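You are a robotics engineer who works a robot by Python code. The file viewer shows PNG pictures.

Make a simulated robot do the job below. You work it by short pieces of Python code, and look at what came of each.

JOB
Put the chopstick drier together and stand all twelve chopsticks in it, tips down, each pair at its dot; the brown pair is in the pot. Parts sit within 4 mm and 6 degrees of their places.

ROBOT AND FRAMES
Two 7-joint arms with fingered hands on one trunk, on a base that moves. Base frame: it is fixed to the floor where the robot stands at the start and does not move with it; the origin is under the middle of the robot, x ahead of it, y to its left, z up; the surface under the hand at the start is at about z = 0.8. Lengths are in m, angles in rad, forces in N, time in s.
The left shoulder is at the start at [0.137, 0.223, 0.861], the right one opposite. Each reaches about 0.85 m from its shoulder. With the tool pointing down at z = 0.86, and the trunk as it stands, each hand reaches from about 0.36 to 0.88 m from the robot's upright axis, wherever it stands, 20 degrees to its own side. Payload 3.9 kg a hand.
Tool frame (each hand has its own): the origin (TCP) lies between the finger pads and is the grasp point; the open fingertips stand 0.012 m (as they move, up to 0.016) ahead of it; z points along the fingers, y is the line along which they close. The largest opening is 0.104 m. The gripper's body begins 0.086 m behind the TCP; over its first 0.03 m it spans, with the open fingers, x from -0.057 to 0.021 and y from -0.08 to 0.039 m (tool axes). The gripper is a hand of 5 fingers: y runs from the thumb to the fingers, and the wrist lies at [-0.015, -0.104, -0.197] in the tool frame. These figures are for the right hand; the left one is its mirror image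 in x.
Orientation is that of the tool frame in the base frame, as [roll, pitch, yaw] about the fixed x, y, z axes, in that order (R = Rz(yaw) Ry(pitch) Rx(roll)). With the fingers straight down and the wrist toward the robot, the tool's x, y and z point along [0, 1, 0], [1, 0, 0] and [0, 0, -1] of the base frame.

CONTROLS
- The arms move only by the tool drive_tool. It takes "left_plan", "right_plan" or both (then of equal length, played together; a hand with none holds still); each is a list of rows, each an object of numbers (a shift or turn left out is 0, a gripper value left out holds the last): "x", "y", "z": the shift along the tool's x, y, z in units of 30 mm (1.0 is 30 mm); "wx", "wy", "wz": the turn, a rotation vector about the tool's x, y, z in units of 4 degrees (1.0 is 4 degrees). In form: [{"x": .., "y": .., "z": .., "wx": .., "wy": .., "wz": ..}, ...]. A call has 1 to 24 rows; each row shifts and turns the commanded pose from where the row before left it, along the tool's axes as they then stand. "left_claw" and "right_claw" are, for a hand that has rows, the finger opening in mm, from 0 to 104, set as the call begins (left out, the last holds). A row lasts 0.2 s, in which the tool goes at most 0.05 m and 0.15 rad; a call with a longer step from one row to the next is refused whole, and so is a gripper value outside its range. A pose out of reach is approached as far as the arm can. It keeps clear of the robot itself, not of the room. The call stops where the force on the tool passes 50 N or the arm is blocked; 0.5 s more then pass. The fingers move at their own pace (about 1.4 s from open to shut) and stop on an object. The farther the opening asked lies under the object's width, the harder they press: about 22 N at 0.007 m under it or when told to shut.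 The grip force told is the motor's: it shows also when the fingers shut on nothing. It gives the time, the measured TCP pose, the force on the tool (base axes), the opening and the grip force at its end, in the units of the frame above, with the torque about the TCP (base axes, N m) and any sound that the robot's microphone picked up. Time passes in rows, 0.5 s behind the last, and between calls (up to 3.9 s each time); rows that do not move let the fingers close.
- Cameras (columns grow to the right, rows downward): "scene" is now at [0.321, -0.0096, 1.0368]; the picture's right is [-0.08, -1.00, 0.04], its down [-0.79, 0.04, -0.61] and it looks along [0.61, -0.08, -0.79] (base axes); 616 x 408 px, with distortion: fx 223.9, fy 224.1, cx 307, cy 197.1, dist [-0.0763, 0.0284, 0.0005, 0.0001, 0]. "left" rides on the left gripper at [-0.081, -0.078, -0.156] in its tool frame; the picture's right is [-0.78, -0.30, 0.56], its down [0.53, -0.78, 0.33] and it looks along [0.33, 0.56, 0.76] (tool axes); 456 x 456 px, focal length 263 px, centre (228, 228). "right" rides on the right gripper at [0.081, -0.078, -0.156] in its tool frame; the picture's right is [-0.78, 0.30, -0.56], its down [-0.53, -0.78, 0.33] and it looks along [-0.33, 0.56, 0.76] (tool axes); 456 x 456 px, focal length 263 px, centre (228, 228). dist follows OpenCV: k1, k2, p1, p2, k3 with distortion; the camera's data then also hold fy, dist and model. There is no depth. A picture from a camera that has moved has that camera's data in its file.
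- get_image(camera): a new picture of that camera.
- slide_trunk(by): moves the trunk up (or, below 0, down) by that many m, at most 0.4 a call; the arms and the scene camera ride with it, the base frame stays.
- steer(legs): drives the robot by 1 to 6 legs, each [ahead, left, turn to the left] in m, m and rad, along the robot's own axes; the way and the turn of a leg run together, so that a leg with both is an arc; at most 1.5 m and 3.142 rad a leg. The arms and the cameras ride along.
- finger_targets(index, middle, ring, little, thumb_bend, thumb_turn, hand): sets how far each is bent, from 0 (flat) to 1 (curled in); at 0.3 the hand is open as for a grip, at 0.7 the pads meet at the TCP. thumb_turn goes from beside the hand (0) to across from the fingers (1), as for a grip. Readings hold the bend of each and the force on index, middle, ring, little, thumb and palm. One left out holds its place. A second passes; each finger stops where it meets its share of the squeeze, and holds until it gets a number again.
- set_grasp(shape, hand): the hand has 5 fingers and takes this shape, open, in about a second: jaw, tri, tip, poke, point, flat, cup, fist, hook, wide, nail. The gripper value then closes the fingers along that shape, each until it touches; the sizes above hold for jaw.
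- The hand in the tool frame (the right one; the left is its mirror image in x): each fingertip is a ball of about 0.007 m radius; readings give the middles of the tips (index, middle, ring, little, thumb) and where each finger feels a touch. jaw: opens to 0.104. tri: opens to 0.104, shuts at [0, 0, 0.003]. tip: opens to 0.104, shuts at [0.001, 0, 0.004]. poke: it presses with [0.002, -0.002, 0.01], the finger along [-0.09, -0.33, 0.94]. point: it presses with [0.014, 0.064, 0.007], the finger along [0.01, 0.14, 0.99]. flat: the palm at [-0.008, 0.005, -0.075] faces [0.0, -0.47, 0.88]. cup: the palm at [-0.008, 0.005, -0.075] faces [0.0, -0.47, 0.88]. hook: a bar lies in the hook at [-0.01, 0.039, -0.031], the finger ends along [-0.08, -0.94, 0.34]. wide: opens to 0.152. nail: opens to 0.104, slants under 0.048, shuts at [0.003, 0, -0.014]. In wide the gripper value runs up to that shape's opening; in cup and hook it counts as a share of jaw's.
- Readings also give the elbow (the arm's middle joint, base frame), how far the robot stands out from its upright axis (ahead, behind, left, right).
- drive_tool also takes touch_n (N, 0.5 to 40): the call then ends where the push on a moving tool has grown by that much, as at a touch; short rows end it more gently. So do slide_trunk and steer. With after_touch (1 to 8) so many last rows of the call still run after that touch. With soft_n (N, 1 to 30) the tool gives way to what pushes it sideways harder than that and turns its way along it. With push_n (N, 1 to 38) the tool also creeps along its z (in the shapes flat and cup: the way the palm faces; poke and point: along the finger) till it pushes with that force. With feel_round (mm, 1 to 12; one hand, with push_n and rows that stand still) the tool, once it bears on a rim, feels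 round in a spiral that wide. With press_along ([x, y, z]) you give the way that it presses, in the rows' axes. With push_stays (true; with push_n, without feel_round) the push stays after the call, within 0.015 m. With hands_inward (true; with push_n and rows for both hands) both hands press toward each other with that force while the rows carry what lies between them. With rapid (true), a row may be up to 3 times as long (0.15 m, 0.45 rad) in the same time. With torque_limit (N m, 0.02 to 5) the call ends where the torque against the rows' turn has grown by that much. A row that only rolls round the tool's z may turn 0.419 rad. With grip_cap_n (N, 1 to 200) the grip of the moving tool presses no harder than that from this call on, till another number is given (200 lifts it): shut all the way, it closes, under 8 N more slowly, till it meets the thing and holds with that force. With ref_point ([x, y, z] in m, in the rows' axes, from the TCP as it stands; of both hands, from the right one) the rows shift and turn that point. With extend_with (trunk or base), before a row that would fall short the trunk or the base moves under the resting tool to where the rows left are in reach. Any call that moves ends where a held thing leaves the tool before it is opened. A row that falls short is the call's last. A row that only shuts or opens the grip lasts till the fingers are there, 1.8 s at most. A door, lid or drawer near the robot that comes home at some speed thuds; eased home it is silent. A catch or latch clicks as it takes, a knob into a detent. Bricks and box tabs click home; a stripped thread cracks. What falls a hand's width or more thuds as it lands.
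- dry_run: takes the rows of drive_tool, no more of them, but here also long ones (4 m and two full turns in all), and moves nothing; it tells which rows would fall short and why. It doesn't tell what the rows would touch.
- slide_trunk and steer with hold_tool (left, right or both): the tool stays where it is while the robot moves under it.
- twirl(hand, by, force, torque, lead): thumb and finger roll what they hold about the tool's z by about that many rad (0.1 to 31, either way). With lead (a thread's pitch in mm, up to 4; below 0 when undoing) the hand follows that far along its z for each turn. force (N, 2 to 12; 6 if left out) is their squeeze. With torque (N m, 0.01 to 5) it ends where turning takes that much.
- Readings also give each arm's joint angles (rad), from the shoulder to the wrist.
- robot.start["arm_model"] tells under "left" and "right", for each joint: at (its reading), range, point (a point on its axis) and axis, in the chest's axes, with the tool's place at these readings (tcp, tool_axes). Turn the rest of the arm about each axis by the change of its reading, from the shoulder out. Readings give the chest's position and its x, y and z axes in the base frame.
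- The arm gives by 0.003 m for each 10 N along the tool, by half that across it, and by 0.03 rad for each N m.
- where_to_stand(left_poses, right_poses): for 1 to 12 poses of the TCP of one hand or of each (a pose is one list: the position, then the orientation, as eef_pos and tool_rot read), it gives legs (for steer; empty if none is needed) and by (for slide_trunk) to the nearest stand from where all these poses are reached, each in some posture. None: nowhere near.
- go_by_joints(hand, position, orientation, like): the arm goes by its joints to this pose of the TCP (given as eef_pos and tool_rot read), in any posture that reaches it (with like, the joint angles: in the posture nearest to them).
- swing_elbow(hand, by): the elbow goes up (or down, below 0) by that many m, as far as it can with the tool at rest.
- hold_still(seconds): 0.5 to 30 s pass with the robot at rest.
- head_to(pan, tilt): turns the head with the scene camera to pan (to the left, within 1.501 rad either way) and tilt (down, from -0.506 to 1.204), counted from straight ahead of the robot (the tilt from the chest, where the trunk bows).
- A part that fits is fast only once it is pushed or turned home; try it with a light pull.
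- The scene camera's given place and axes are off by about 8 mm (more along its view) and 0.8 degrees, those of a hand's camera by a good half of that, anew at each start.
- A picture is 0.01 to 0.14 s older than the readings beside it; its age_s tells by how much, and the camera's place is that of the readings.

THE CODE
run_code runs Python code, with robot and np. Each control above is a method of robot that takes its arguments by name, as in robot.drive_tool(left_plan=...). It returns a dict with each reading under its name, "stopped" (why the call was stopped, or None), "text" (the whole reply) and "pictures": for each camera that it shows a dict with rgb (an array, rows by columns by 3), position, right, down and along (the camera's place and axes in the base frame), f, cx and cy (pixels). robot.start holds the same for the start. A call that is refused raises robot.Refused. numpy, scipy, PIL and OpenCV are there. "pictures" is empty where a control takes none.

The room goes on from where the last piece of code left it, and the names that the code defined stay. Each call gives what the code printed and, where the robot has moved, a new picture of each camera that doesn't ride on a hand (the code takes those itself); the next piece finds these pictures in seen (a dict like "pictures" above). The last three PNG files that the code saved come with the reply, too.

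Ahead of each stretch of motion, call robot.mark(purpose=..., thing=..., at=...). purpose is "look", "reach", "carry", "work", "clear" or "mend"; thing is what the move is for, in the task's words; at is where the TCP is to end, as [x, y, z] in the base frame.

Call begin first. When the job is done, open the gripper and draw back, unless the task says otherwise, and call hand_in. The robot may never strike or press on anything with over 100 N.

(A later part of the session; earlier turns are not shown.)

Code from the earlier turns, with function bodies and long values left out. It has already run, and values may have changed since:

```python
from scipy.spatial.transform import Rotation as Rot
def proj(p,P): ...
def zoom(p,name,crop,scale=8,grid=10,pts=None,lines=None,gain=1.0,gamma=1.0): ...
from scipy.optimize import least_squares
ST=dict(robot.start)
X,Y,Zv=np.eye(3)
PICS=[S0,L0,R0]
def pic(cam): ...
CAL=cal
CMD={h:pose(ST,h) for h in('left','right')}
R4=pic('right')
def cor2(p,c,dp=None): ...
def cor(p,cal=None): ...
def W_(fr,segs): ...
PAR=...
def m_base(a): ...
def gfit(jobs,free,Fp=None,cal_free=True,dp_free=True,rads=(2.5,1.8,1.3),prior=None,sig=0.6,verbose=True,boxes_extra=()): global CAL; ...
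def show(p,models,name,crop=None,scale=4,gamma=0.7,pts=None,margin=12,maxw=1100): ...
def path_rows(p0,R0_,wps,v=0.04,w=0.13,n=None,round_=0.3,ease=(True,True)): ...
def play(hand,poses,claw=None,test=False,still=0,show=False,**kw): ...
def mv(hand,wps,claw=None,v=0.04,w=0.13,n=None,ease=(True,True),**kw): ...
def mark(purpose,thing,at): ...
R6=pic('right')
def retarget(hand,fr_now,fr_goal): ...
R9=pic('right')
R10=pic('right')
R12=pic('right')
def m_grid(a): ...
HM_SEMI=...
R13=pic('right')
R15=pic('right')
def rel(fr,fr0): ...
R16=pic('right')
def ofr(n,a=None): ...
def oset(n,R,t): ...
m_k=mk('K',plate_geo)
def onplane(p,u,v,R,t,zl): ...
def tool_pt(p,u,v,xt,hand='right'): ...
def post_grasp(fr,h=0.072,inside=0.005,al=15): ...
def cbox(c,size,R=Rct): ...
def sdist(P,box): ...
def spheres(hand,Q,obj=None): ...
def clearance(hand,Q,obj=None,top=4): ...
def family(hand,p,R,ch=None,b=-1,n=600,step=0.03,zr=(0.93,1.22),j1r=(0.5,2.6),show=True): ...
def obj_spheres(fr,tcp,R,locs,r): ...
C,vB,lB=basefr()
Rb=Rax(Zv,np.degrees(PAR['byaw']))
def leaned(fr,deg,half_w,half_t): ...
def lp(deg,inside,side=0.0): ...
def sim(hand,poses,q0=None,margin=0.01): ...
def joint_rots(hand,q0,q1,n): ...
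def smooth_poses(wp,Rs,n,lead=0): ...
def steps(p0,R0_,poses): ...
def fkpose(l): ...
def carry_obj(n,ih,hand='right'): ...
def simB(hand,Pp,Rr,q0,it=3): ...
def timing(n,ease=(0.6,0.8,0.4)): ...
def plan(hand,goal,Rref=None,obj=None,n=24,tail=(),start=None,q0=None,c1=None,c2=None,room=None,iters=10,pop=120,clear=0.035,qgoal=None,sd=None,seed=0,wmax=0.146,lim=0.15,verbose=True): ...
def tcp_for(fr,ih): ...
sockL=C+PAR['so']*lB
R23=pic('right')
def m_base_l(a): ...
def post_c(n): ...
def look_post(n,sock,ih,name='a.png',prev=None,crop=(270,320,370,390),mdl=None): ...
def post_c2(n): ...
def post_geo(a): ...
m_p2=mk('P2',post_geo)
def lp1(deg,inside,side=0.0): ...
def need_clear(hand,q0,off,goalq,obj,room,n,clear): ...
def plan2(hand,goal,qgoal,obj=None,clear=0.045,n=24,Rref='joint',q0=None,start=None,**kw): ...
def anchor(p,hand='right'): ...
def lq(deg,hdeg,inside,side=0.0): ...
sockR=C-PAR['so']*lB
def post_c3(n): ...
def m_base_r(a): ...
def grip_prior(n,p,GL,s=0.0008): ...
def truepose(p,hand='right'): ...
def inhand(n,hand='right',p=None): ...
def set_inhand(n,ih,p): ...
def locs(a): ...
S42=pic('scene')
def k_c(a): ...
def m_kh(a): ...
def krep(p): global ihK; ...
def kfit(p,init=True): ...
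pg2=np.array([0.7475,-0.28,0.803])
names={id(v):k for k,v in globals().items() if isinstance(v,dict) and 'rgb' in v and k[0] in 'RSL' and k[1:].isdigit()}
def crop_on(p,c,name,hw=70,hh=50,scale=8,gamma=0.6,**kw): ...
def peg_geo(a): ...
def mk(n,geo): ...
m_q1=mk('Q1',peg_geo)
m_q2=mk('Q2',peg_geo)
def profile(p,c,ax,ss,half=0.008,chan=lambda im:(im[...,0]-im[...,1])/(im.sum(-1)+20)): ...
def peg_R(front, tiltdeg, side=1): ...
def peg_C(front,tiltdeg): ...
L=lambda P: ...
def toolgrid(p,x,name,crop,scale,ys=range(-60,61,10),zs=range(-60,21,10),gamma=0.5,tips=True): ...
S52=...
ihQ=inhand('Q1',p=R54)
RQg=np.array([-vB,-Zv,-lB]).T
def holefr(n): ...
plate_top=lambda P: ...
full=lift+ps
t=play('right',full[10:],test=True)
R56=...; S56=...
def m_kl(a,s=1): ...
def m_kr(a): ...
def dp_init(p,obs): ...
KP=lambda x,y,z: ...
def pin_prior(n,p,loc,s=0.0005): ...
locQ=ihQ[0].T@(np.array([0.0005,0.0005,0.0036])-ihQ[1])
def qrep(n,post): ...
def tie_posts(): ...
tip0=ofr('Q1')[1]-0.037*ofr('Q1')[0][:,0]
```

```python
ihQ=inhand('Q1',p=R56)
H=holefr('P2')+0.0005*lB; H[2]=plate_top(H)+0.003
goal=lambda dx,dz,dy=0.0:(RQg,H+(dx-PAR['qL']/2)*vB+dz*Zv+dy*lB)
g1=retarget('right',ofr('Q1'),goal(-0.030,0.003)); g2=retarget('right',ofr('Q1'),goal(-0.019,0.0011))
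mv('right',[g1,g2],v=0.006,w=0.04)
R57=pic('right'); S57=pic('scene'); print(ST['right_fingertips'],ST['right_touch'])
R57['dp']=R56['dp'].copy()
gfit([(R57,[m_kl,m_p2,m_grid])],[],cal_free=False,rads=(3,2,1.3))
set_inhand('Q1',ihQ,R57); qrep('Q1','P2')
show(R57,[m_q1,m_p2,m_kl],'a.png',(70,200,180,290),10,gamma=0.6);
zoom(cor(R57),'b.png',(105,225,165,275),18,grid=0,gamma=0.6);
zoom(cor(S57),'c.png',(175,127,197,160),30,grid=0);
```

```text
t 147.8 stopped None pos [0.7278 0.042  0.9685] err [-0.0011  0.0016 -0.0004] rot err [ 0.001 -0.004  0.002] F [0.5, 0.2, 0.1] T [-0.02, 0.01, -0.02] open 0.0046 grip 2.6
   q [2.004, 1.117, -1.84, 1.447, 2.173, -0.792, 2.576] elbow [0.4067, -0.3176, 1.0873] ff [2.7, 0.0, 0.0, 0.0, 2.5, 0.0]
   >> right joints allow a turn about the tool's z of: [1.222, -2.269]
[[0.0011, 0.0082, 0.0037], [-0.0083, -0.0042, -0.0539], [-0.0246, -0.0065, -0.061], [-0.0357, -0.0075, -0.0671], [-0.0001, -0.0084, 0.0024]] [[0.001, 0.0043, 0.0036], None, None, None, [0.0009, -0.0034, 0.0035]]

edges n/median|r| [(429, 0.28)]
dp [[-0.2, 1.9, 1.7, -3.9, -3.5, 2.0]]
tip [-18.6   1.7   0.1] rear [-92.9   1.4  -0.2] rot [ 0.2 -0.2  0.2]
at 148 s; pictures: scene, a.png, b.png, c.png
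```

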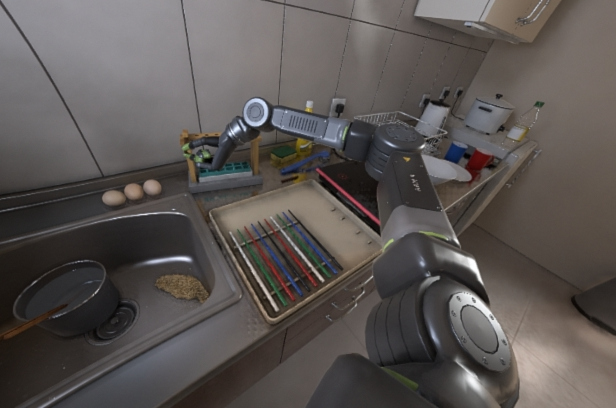

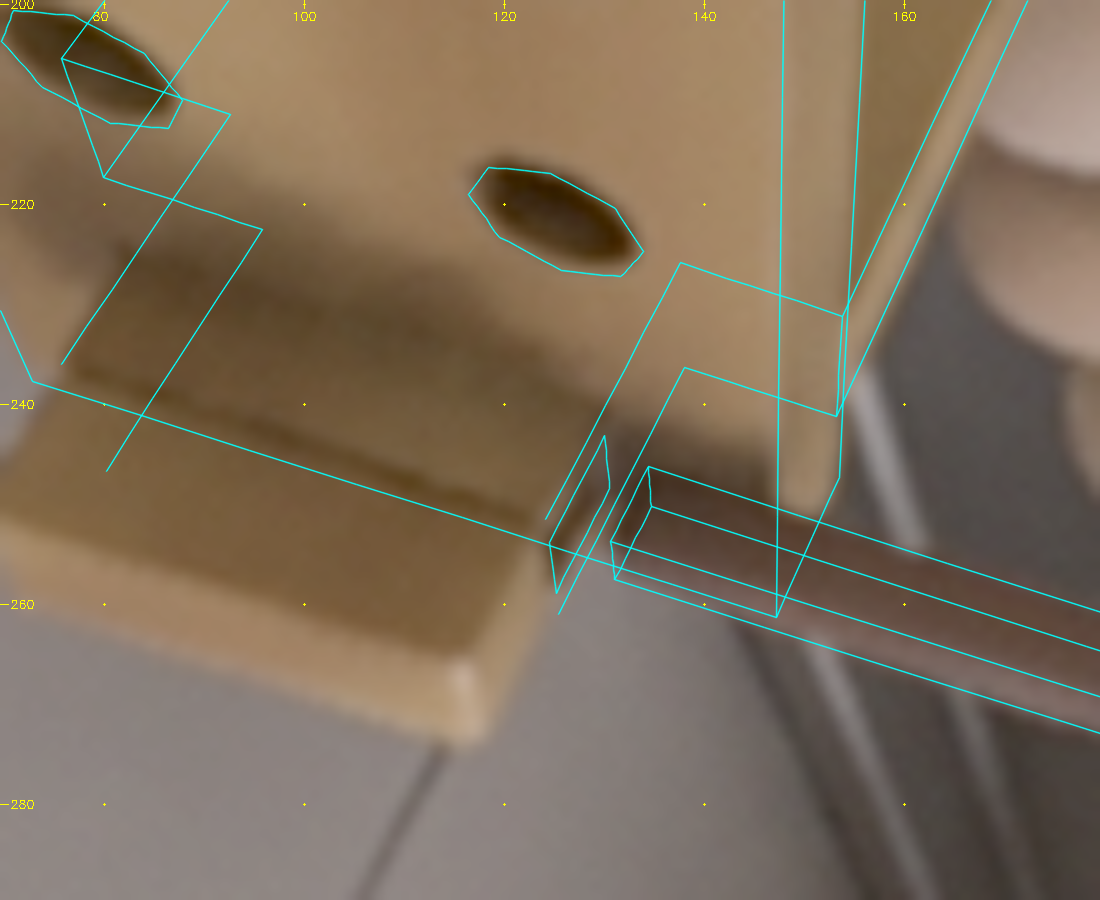

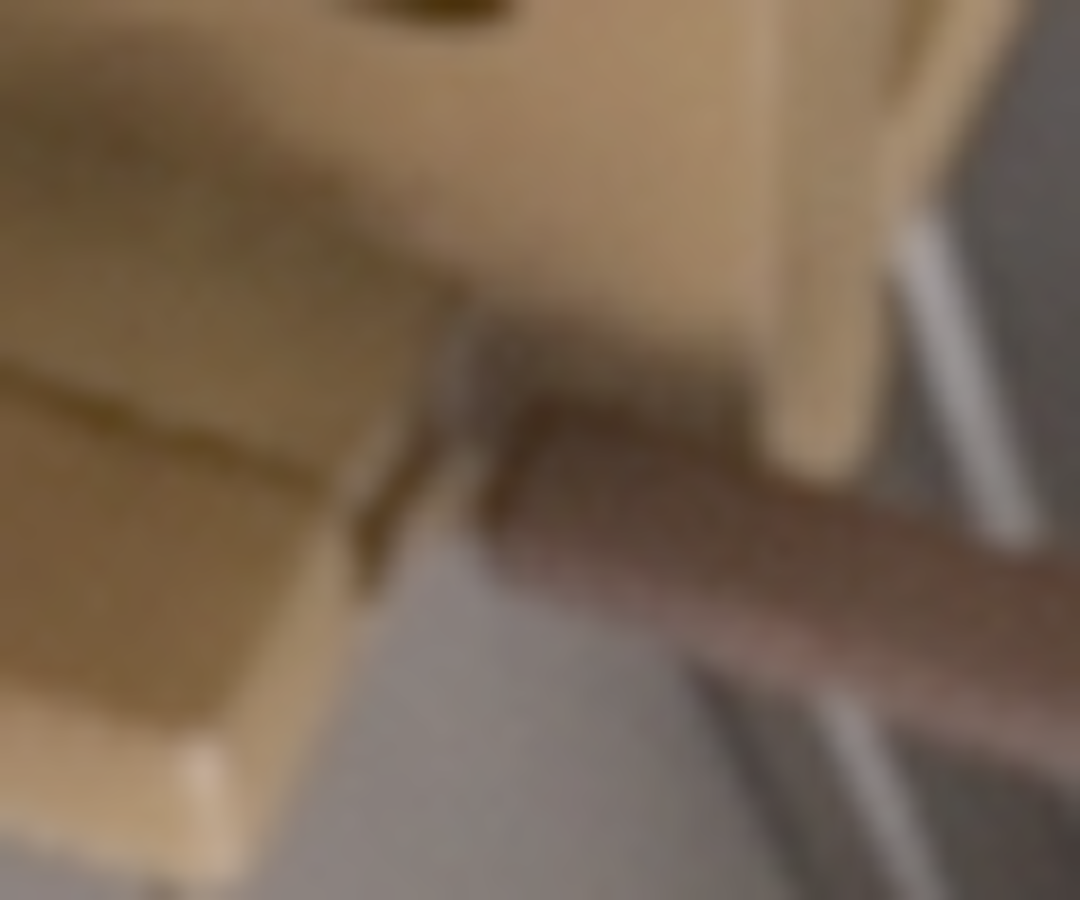

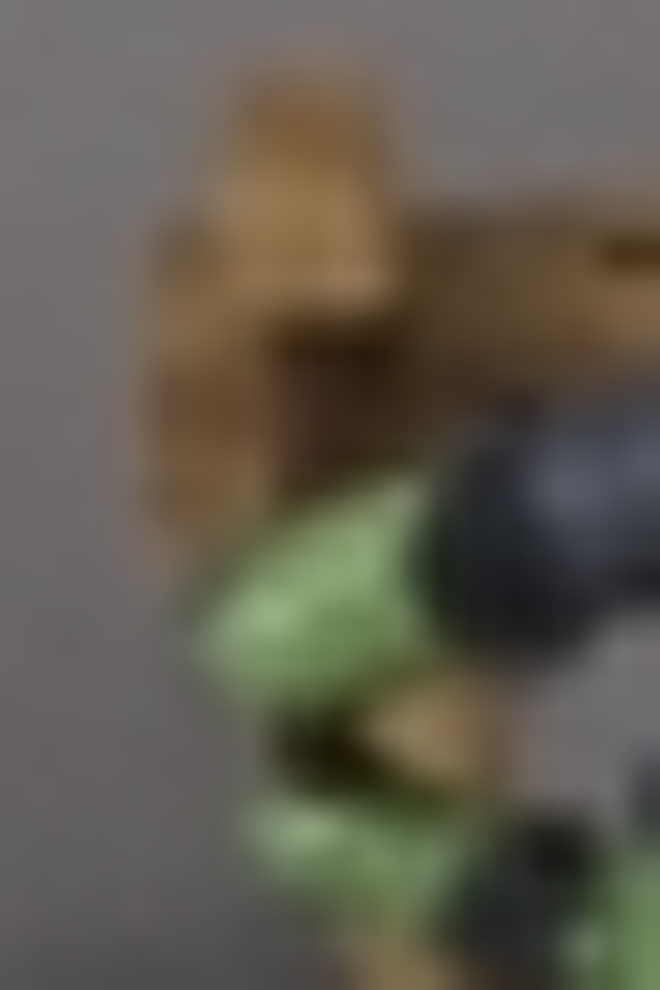

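```python
p,R=CMD['right']; p1=p-0.0014*lB+0.0007*Zv
ps=[(p1,R),(p1+0.002*vB,R),(p1+0.005*vB,R),(p1+0.008*vB,R),(p1+0.011*vB,R)]
mark('work','first peg',p1+0.053*vB)
play('right',ps,touch_n=1.5)
R58=pic('right'); S58=pic('scene'); print(ST['right_fingertips'],ST['right_touch'])
R58['dp']=R57['dp'].copy()
gfit([(R58,[m_kl,m_p2,m_grid])],[],cal_free=False,rads=(3,2,1.3))
set_inhand('Q1',ihQ,R58); qrep('Q1','P2')
show(R58,[m_q1,m_kl],'a.png',(90,200,260,320),6,gamma=0.6);
zoom(cor(R58),'b.png',(115,228,175,278),18,grid=0,gamma=0.6);
zoom(cor(S58),'c.png',(175,127,197,160),30,grid=0);
```

```text
t 149.2 stopped None pos [0.7402 0.0389 0.9703] err [0.0005 0.0007 0.0007] rot err [ 0.001 -0.002  0.004] F [-0.1, -1.1, 0.5] T [0.01, -0.05, 0.0] open 0.0046 grip 2.6
   q [1.986, 1.096, -1.82, 1.386, 2.199, -0.815, 2.534] elbow [0.4047, -0.3103, 1.0867] ff [2.5, 0.0, 0.0, 0.0, 2.6, 0.1]
   >> right joints allow a turn about the tool's z of: [1.222, -2.269]
[[0.0011, 0.0082, 0.0037], [-0.0083, -0.0042, -0.0539], [-0.0246, -0.0065, -0.061], [-0.0357, -0.0075, -0.0671], [-0.0001, -0.0084, 0.0024]] [[0.0012, 0.0039, 0.0035], None, None, None, [0.0008, -0.0038, 0.0034]]

edges n/median|r| [(330, 0.29)]
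dp [[-0.2, 1.8, 0.7, -4.5, -3.0, 2.1]]
tip [-6.8 -0.2  1. ] rear [-81.2  -0.5   0.7] rot [ 0.1 -0.2  0.2]
at 149 s; pictures: scene, a.png, b.png, c.png
```

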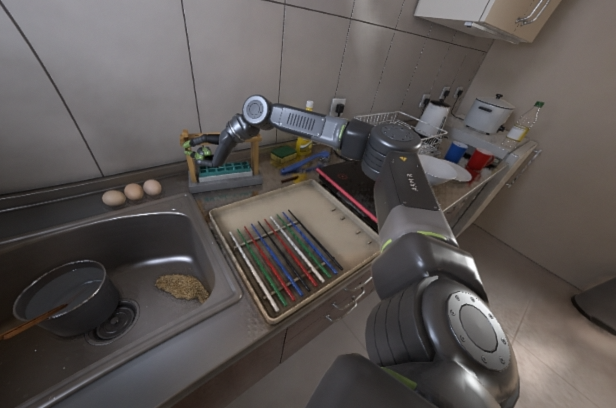

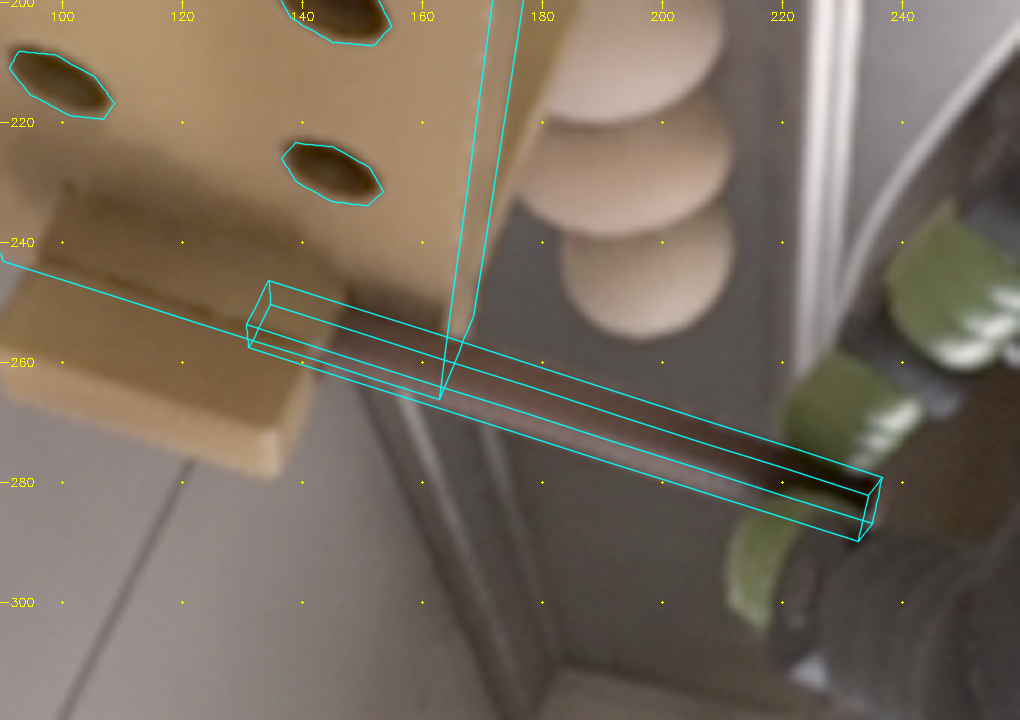

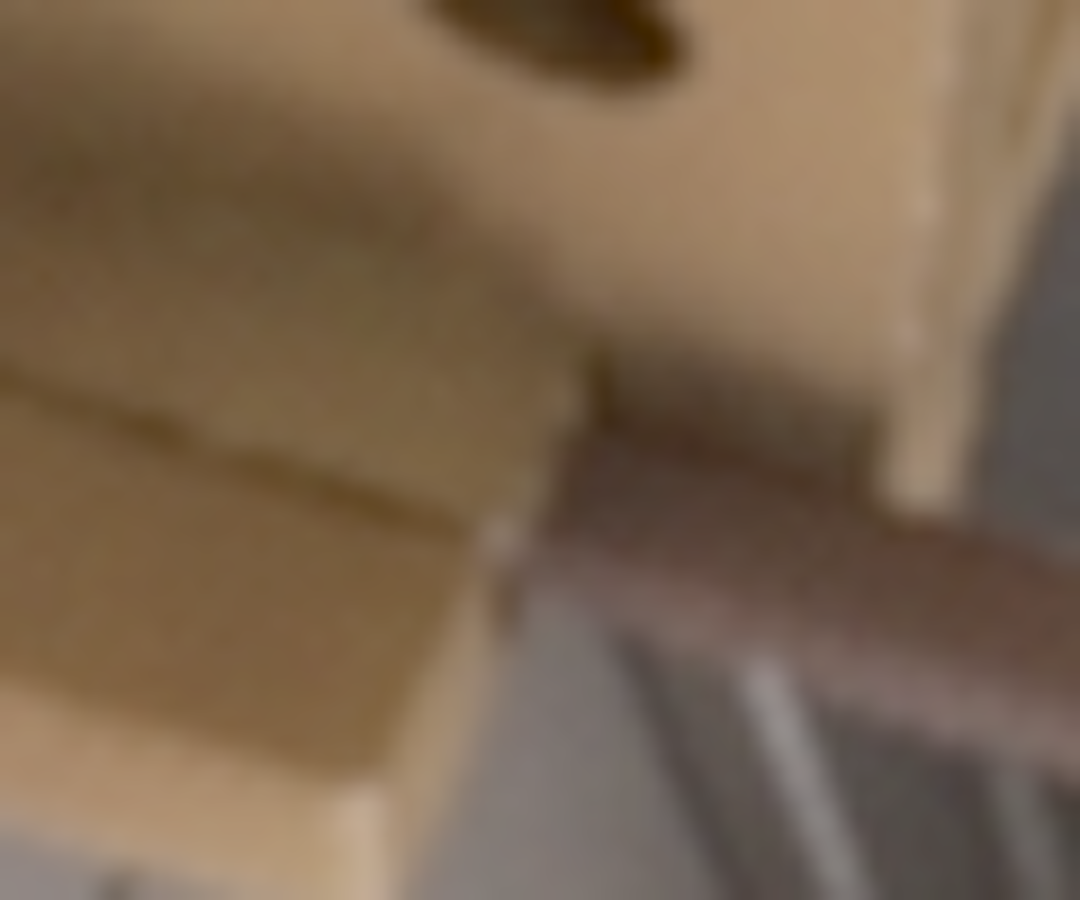

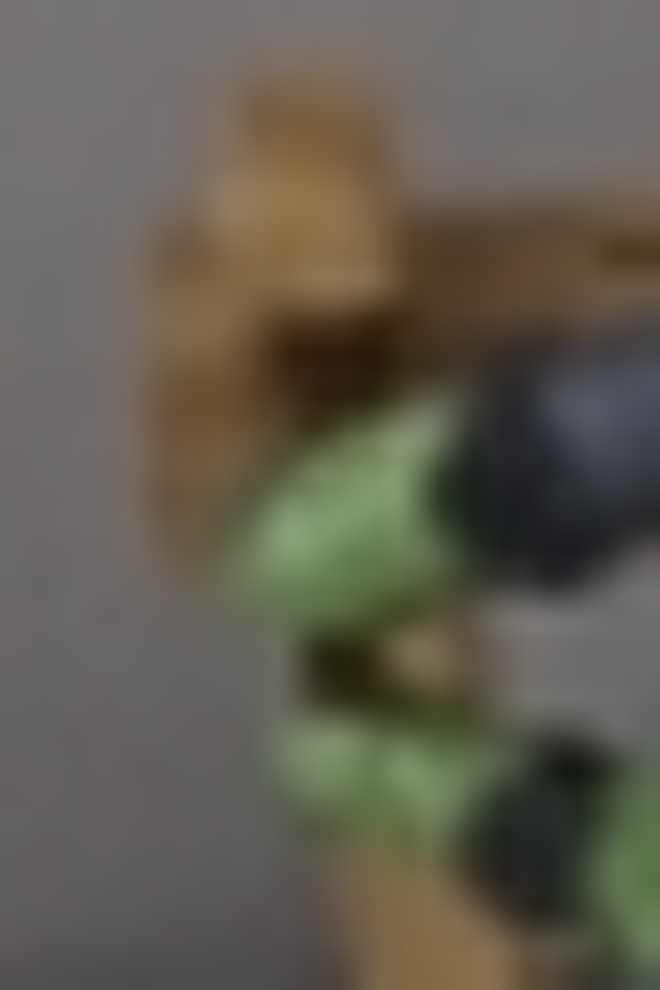

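```python
p,R=CMD['right']
ps=path_rows(p,R,[(p+0.0405*vB,R)],n=9)
play('right',ps,touch_n=2.0)
R59=pic('right'); S59=pic('scene'); print(ST['right_fingertips'],ST['right_touch'])
R59['dp']=R58['dp'].copy()
gfit([(R59,[m_kl,m_p2])],[],cal_free=False,rads=(3,2,1.3))
set_inhand('Q1',ihQ,R59); qrep('Q1','P2')
show(R59,[m_q1,m_kl],'a.png',(110,210,270,320),7,gamma=0.6);
zoom(cor(R59),'b.png',(110,210,270,320),7,grid=0,gamma=0.6);
```

```text
t 151.6 stopped None pos [0.7815 0.0363 0.9695] err [ 0.0014  0.0014 -0.0001] rot err [ 0.001 -0.005  0.001] F [0.3, 0.2, -0.4] T [0.02, 0.0, -0.02] open 0.0046 grip 2.9
   q [1.929, 0.988, -1.787, 1.143, 2.299, -0.887, 2.388] elbow [0.4235, -0.2798, 1.0877] ff [2.7, 0.0, 0.1, 0.1, 2.6, 0.0]
   >> right joints allow a turn about the tool's z of: [0.873, -0.698]
[[0.0011, 0.0082, 0.0037], [-0.0083, -0.0042, -0.0539], [-0.0246, -0.0065, -0.061], [-0.0357, -0.0075, -0.0671], [-0.0001, -0.0084, 0.0024]] [[0.0018, 0.0047, 0.0033], None, None, None, [0.0012, -0.0027, 0.0033]]

edges n/median|r| [(133, 0.26)]
dp [[-0.5, 2.6, -0.0, 1.9, -0.8, 1.5]]
tip [33.2  0.7  1.6] rear [-41.2   0.4   1.6] rot [0.6 0.  0.3]
at 152 s; pictures: scene, a.png, b.png
```

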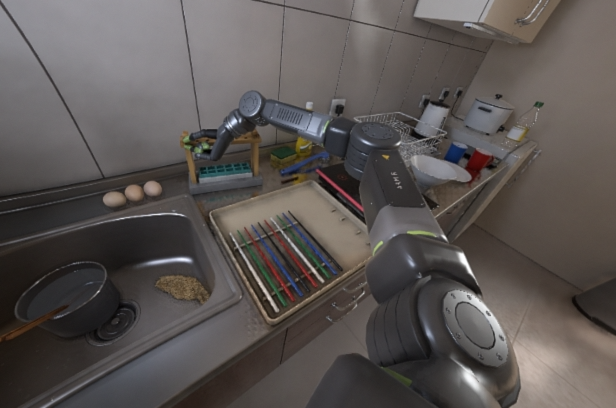

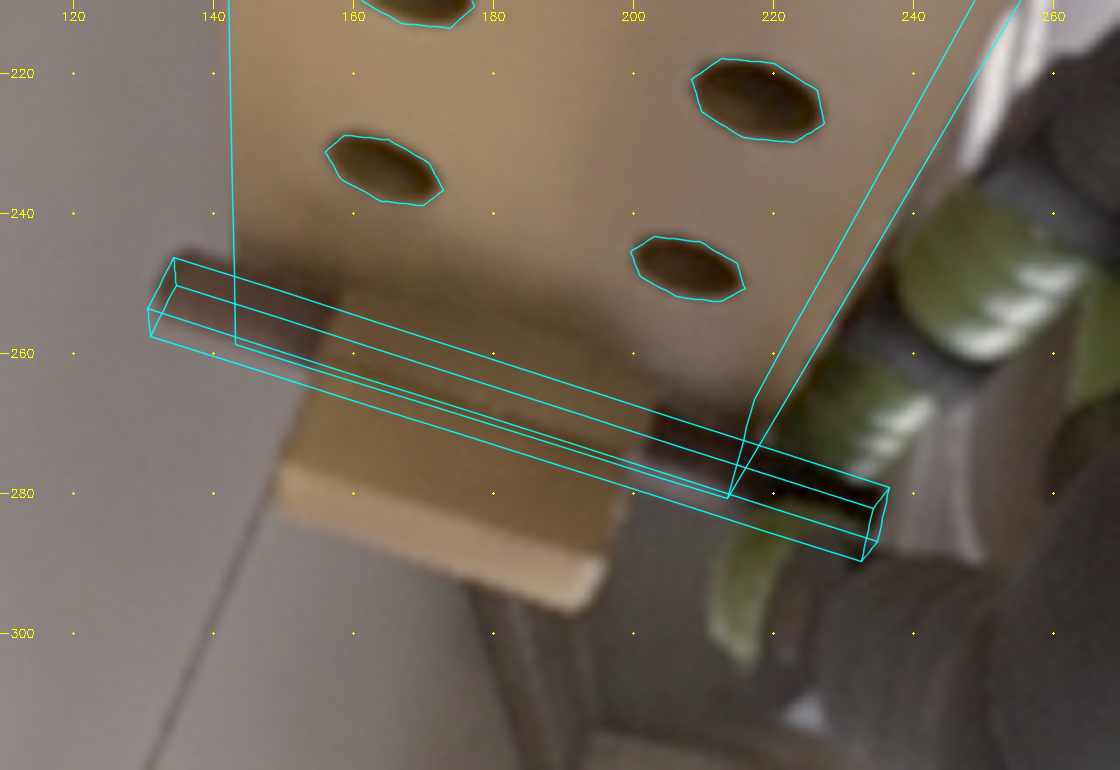

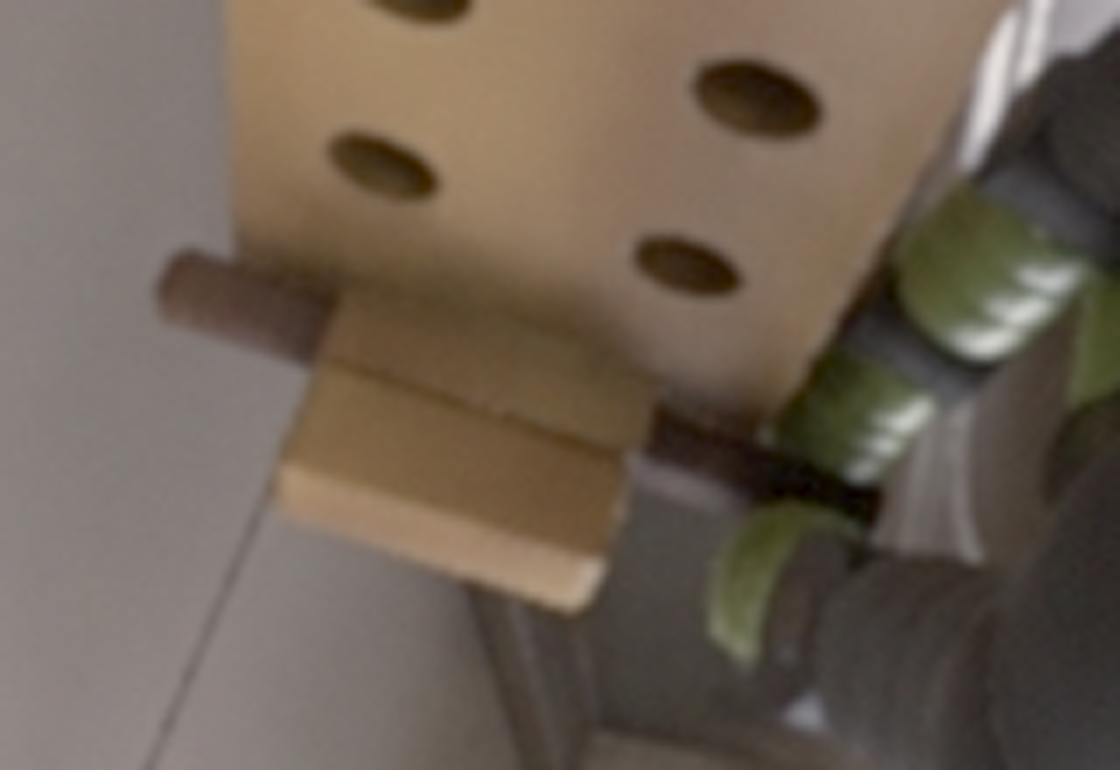

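```python
p,R=CMD['right']
ps=[(p,R),(p-0.001*vB,R),(p-0.008*vB,R),(p-0.015*vB+0.002*Zv,R),(p-0.016*vB+0.008*Zv,R),(p-0.015*vB+0.011*Zv,R)]
play('right',[(p,R)]+ps,claw=13)
R60=pic('right'); print(ST['right_fingertips'])
R60['dp']=R59['dp'].copy()
gfit([(R60,[m_kl,m_p2])],[],cal_free=False,rads=(3,2,1.3))
oset('Q1',RQg,H-0.0045*vB)
gfit([(R60,[m_q1])],['Q1x'],cal_free=False,dp_free=False,rads=(3,2,1.3),boxes_extra=m_p2(PAR)[1]); qrep('Q1','P2')
pos,Rt=truepose(R60); print('index',(Rb.T@(pos+Rt@np.array(ST['right_fingertips'][0])-H)*1e3).round(1))
show(R60,[m_q1,m_kl],'a.png',(100,190,270,320),7,gamma=0.6);
zoom(cor(R60),'b.png',(100,190,270,320),7,grid=10,gamma=0.6);
```

```text
t 154.0 stopped None pos [0.7653 0.0377 0.9805] err [ 0.0001  0.0016 -0.0001] rot err [ 0.001 -0.005  0.001] F [0.0, -0.1, -0.4] T [0.01, 0.02, 0.05] open 0.0126 grip 0.0
   q [1.965, 1.03, -1.796, 1.237, 2.255, -0.873, 2.459] elbow [0.4163, -0.2909, 1.0894] ff [0.1, 0.0, 0.0, 0.0, 0.0, 0.0]
   >> right joints allow a turn about the tool's z of: [1.222, -2.094]
[[0.0006, 0.013, 0.0031], [-0.0092, -0.0036, -0.047], [-0.025, -0.0065, -0.0545], [-0.0374, -0.008, -0.0619], [0.0001, -0.0142, 0.0027]]

edges n/median|r| [(160, 0.28)]
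dp [[-0.2, 2.0, -0.5, 2.5, -0.9, 1.7]]
Q1x=0.8120(0.2)
edges n/median|r| [(43, 0.37)]
tip [32.6  0.5  0. ] rear [-41.7   0.5   0. ] rot [0. 0. 0.]
index [-51.9  -0.2  -1.3]
at 154 s; pictures: scene, a.png, b.png
```

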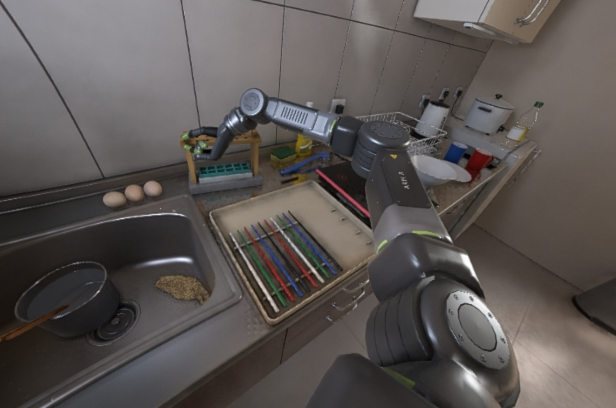

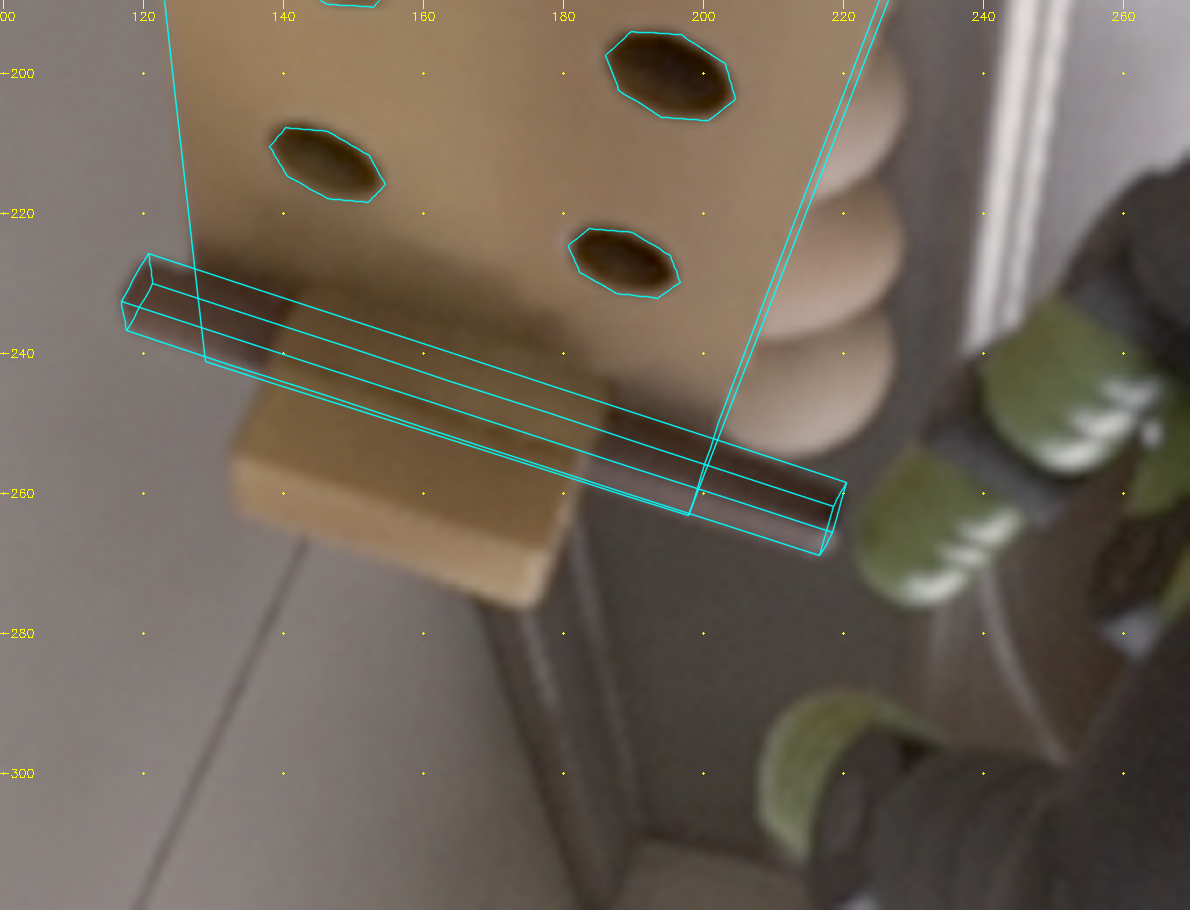

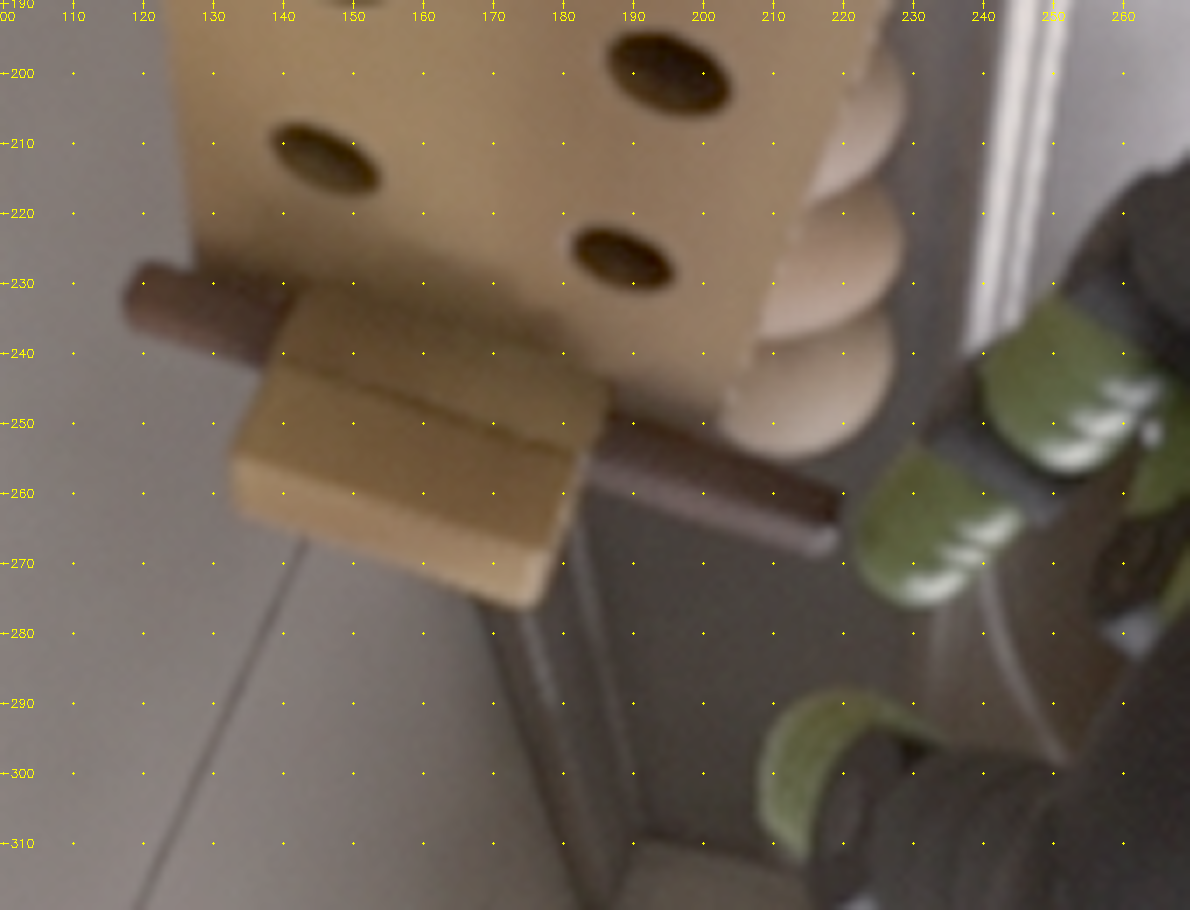

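```python
p,R=CMD['right']
play('right',[(p+0.002*vB+0.0005*Zv,R),(p+0.0045*vB+0.001*Zv,R),(p+0.0068*vB+0.001*Zv,R)],touch_n=2.5)
R61=pic('right')
R61['dp']=R60['dp'].copy()
gfit([(R61,[m_kl,m_p2])],[],cal_free=False,rads=(3,2,1.3))
oset('Q1',RQg,H+0.0005*Zv)
gfit([(R61,[m_q1])],['Q1x'],cal_free=False,dp_free=False,rads=(3,2,1.3),boxes_extra=m_p2(PAR)[1]); qrep('Q1','P2')
show(R61,[m_q1,m_kl],'a.png',(100,190,270,320),7,gamma=0.6);
# second peg from earlier views
for nm in('R10','R16','R12','R9','R15','R20'):
    p_=globals()[nm]; print(nm,proj(cor(p_),[[0.743,-0.242,0.803],[0.752,-0.317,0.803]]).round(1).tolist())
crop_on(R12,pg2,'b.png',70,50,8); crop_on(S52,pg2,'c.png',45,30,12,gamma=0.8);
```

```text
t 154.9 stopped None pos [0.7726 0.036  0.9821] err [0.0007 0.0004 0.0005] rot err [ 0.001 -0.004  0.002] F [1.2, 0.5, 0.5] T [-0.01, 0.04, 0.02] open 0.0126 grip 0.0
   q [1.958, 1.011, -1.785, 1.194, 2.267, -0.892, 2.436] elbow [0.4201, -0.2882, 1.0883] ff [0.0, 0.1, 0.0, 0.0, 0.1, 0.0]
   >> right joints allow a turn about the tool's z of: [1.047, -2.094]

edges n/median|r| [(139, 0.29)]
dp [[-0.3, 1.5, 0.4, 2.5, -0.5, 2.3]]
Q1x=0.8173(0.2)
edges n/median|r| [(45, 0.34)]
tip [37.8  0.6  0.5] rear [-36.5   0.6   0.5] rot [0. 0. 0.]
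R10 [[353.5, 433.8], [397.7, 445.4]]
R16 [[327.7, 424.1], [370.5, 425.6]]
R12 [[209.1, 220.9], [256.4, 254.0]]
R9 [[337.5, 429.8], [380.3, 439.4]]
R15 [[311.6, 419.9], [355.2, 421.9]]
R20 [[393.2, 379.9], [406.7, 452.9]]
at 155 s; pictures: scene, a.png, b.png, c.png
```

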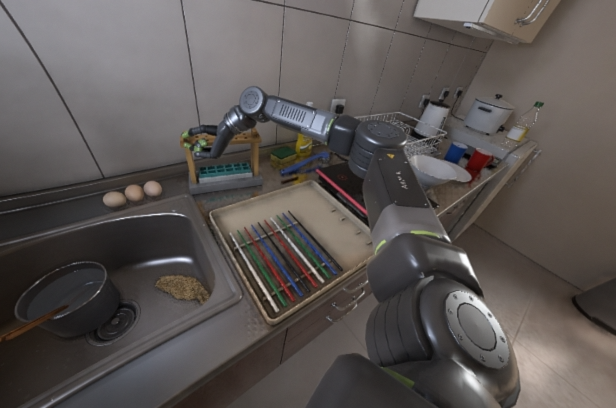

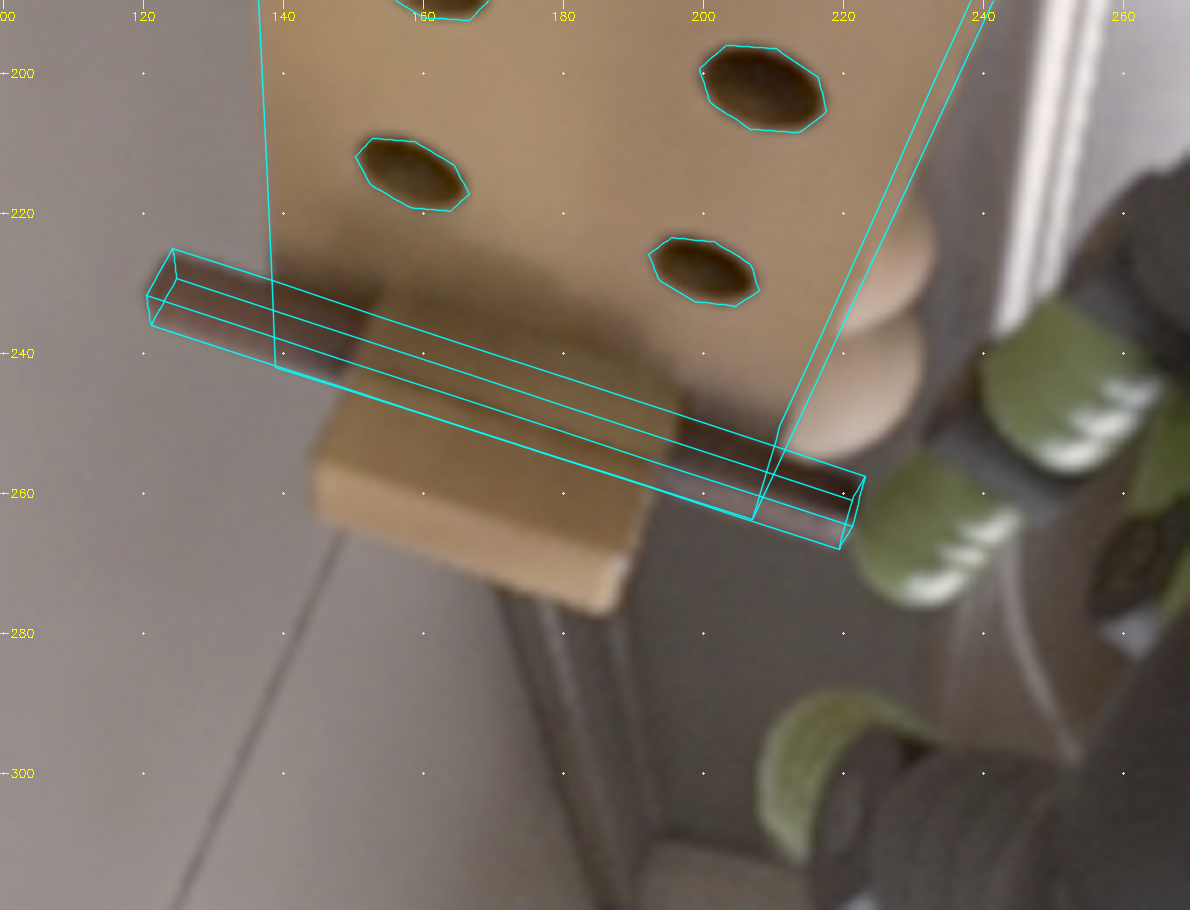

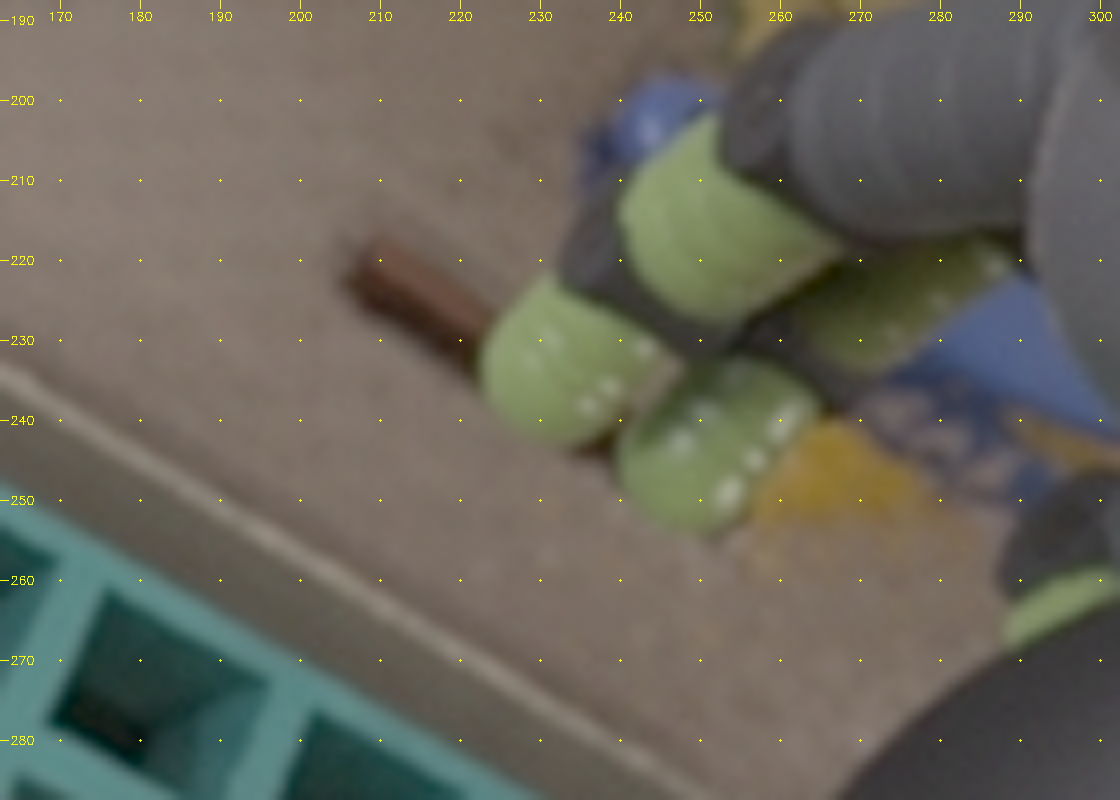

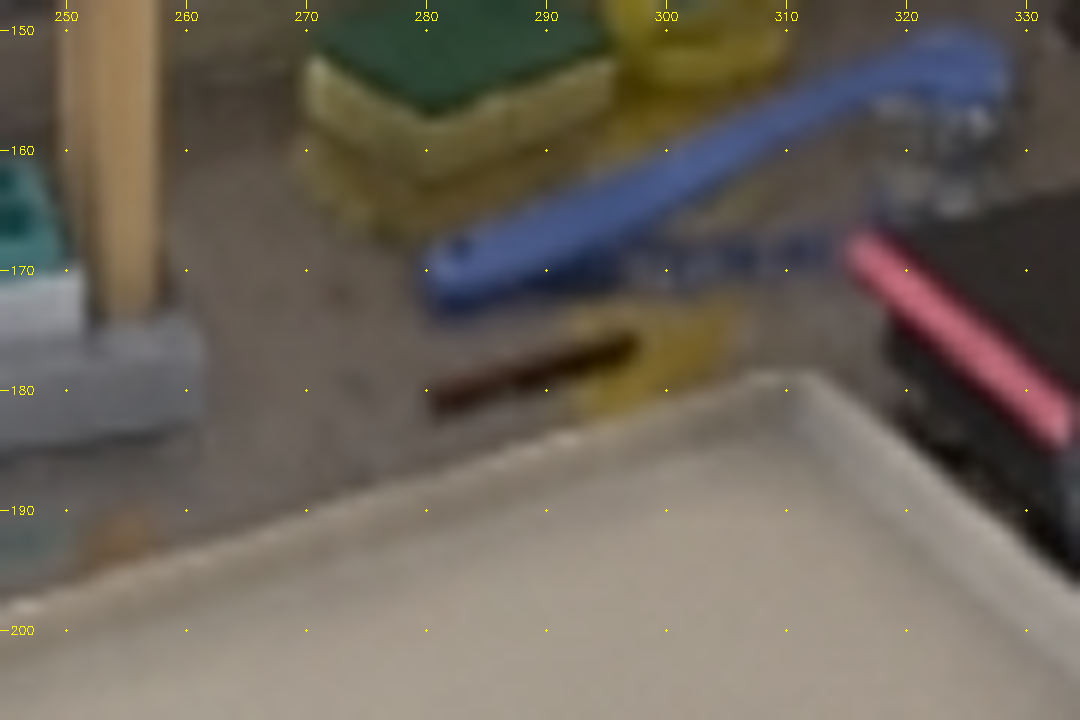

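```python
d2=np.array([0.752-0.743,-0.317+0.242,0]); d2/=np.linalg.norm(d2)   # local +x = right end (the gripped one)
oset('Q2',np.array([d2,np.cross(Zv,d2),Zv]).T,np.array([0.7475,-0.2795,0.8025]))
for p_ in(R12,R13): p_['masks']=[HM_SEMI]
gfit([(p_,[m_q2]) for p_ in(R10,R16,R9,R15,S52,S42)],['Q2x','Q2y','Q2z','Q2yaw'],cal_free=False,rads=(2.5,1.8))
print(ofr('Q2'), 'counter z from base',PAR['bz']-PAR['bH'])
for i,p_ in enumerate(PICS):
    if p_['cam']!='right': continue
    q=cor(p_); c=np.array([0.79,-0.32,0.82]); dd=(c-q['position'])@q['along']; uv=proj(q,c)[0]
    if dd>0 and 0<uv[0]<456 and 0<uv[1]<456: print(i,names.get(id(p_)),round(dd,2),uv.round(0),end='; ')
crop_on(R23,np.array([0.78,-0.32,0.81]),'a.png',70,50,8); crop_on(R6,np.array([0.78,-0.32,0.81]),'b.png',70,50,8);crop_on(R4,np.array([0.78,-0.32,0.81]),'c.png',70,50,8);
```

```text
Q2x=0.7484(0.7) Q2y=-0.2832(2.3) Q2z=0.8001(1.5) Q2yaw=0.0105(3.3)
edges n/median|r| [(41, 0.42), (45, 0.81), (45, 0.46), (52, 0.77), (15, 0.35), (15, 0.28)]
dp [[0.8, 0.4, 0.1, 0.1, -0.7, 1.3], [-0.3, 0.0, -0.1, 0.3, 0.3, -0.8], [0.7, 0.1, 0.4, -0.4, -0.6, 1.0], [-0.7, -0.4, 0.3, -0.5, 0.5, -0.7], [-0.3, -0.0, -0.3, 0.4, 1.3, -0.5], [-0.3, -0.0, -0.3, 0.4, 1.3, -0.5]]
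(array([[ 0.1295,  0.9916,  0.    ],
       [-0.9916,  0.1295,  0.    ],
       [ 0.    ,  0.    ,  1.    ]]), array([ 0.7484, -0.2832,  0.8001])) counter z from base 0.7981251525848948
2 None 0.58 [236. 166.]; 5 R1 0.7 [203. 195.]; 9 R3 0.69 [282. 333.]; 11 R4 0.42 [350. 293.]; 12 R5 0.42 [349. 293.]; 13 R6 0.37 [409. 267.]; 14 R7 0.37 [409. 267.]; 15 R8 0.32 [384. 367.]; 17 R9 0.3 [385. 398.]; 19 R10 0.29 [403. 402.]; 21 R11 0.31 [368. 401.]; 22 R12 0.34 [276. 230.]; 24 R13 0.3 [314. 211.]; 25 R14 0.3 [314. 211.]; 26 R15 0.32 [368. 388.]; 28 R16 0.31 [384. 390.]; 29 R17 0.38 [331. 355.]; 39 R23 0.48 [345. 154.]; 41 R24 0.46 [336. 138.]; 42 R25 0.46 [336. 138.]; 43 R26 0.45 [348. 140.]; 44 R27 0.45 [348. 140.]; 45 R28 0.45 [347. 140.]; 46 R29 0.46 [337. 136.]; 47 R30 0.45 [330. 129.]; 48 R31 0.49 [312. 150.]; 53 R35 0.42 [242. 425.]; 58 R38 0.36 [343. 240.]; 60 R39 0.34 [336. 224.]; 61 R40 0.33 [326. 213.]; 63 R41 0.38 [304. 233.];
at 155 s; pictures: a.png, b.png, c.png
```

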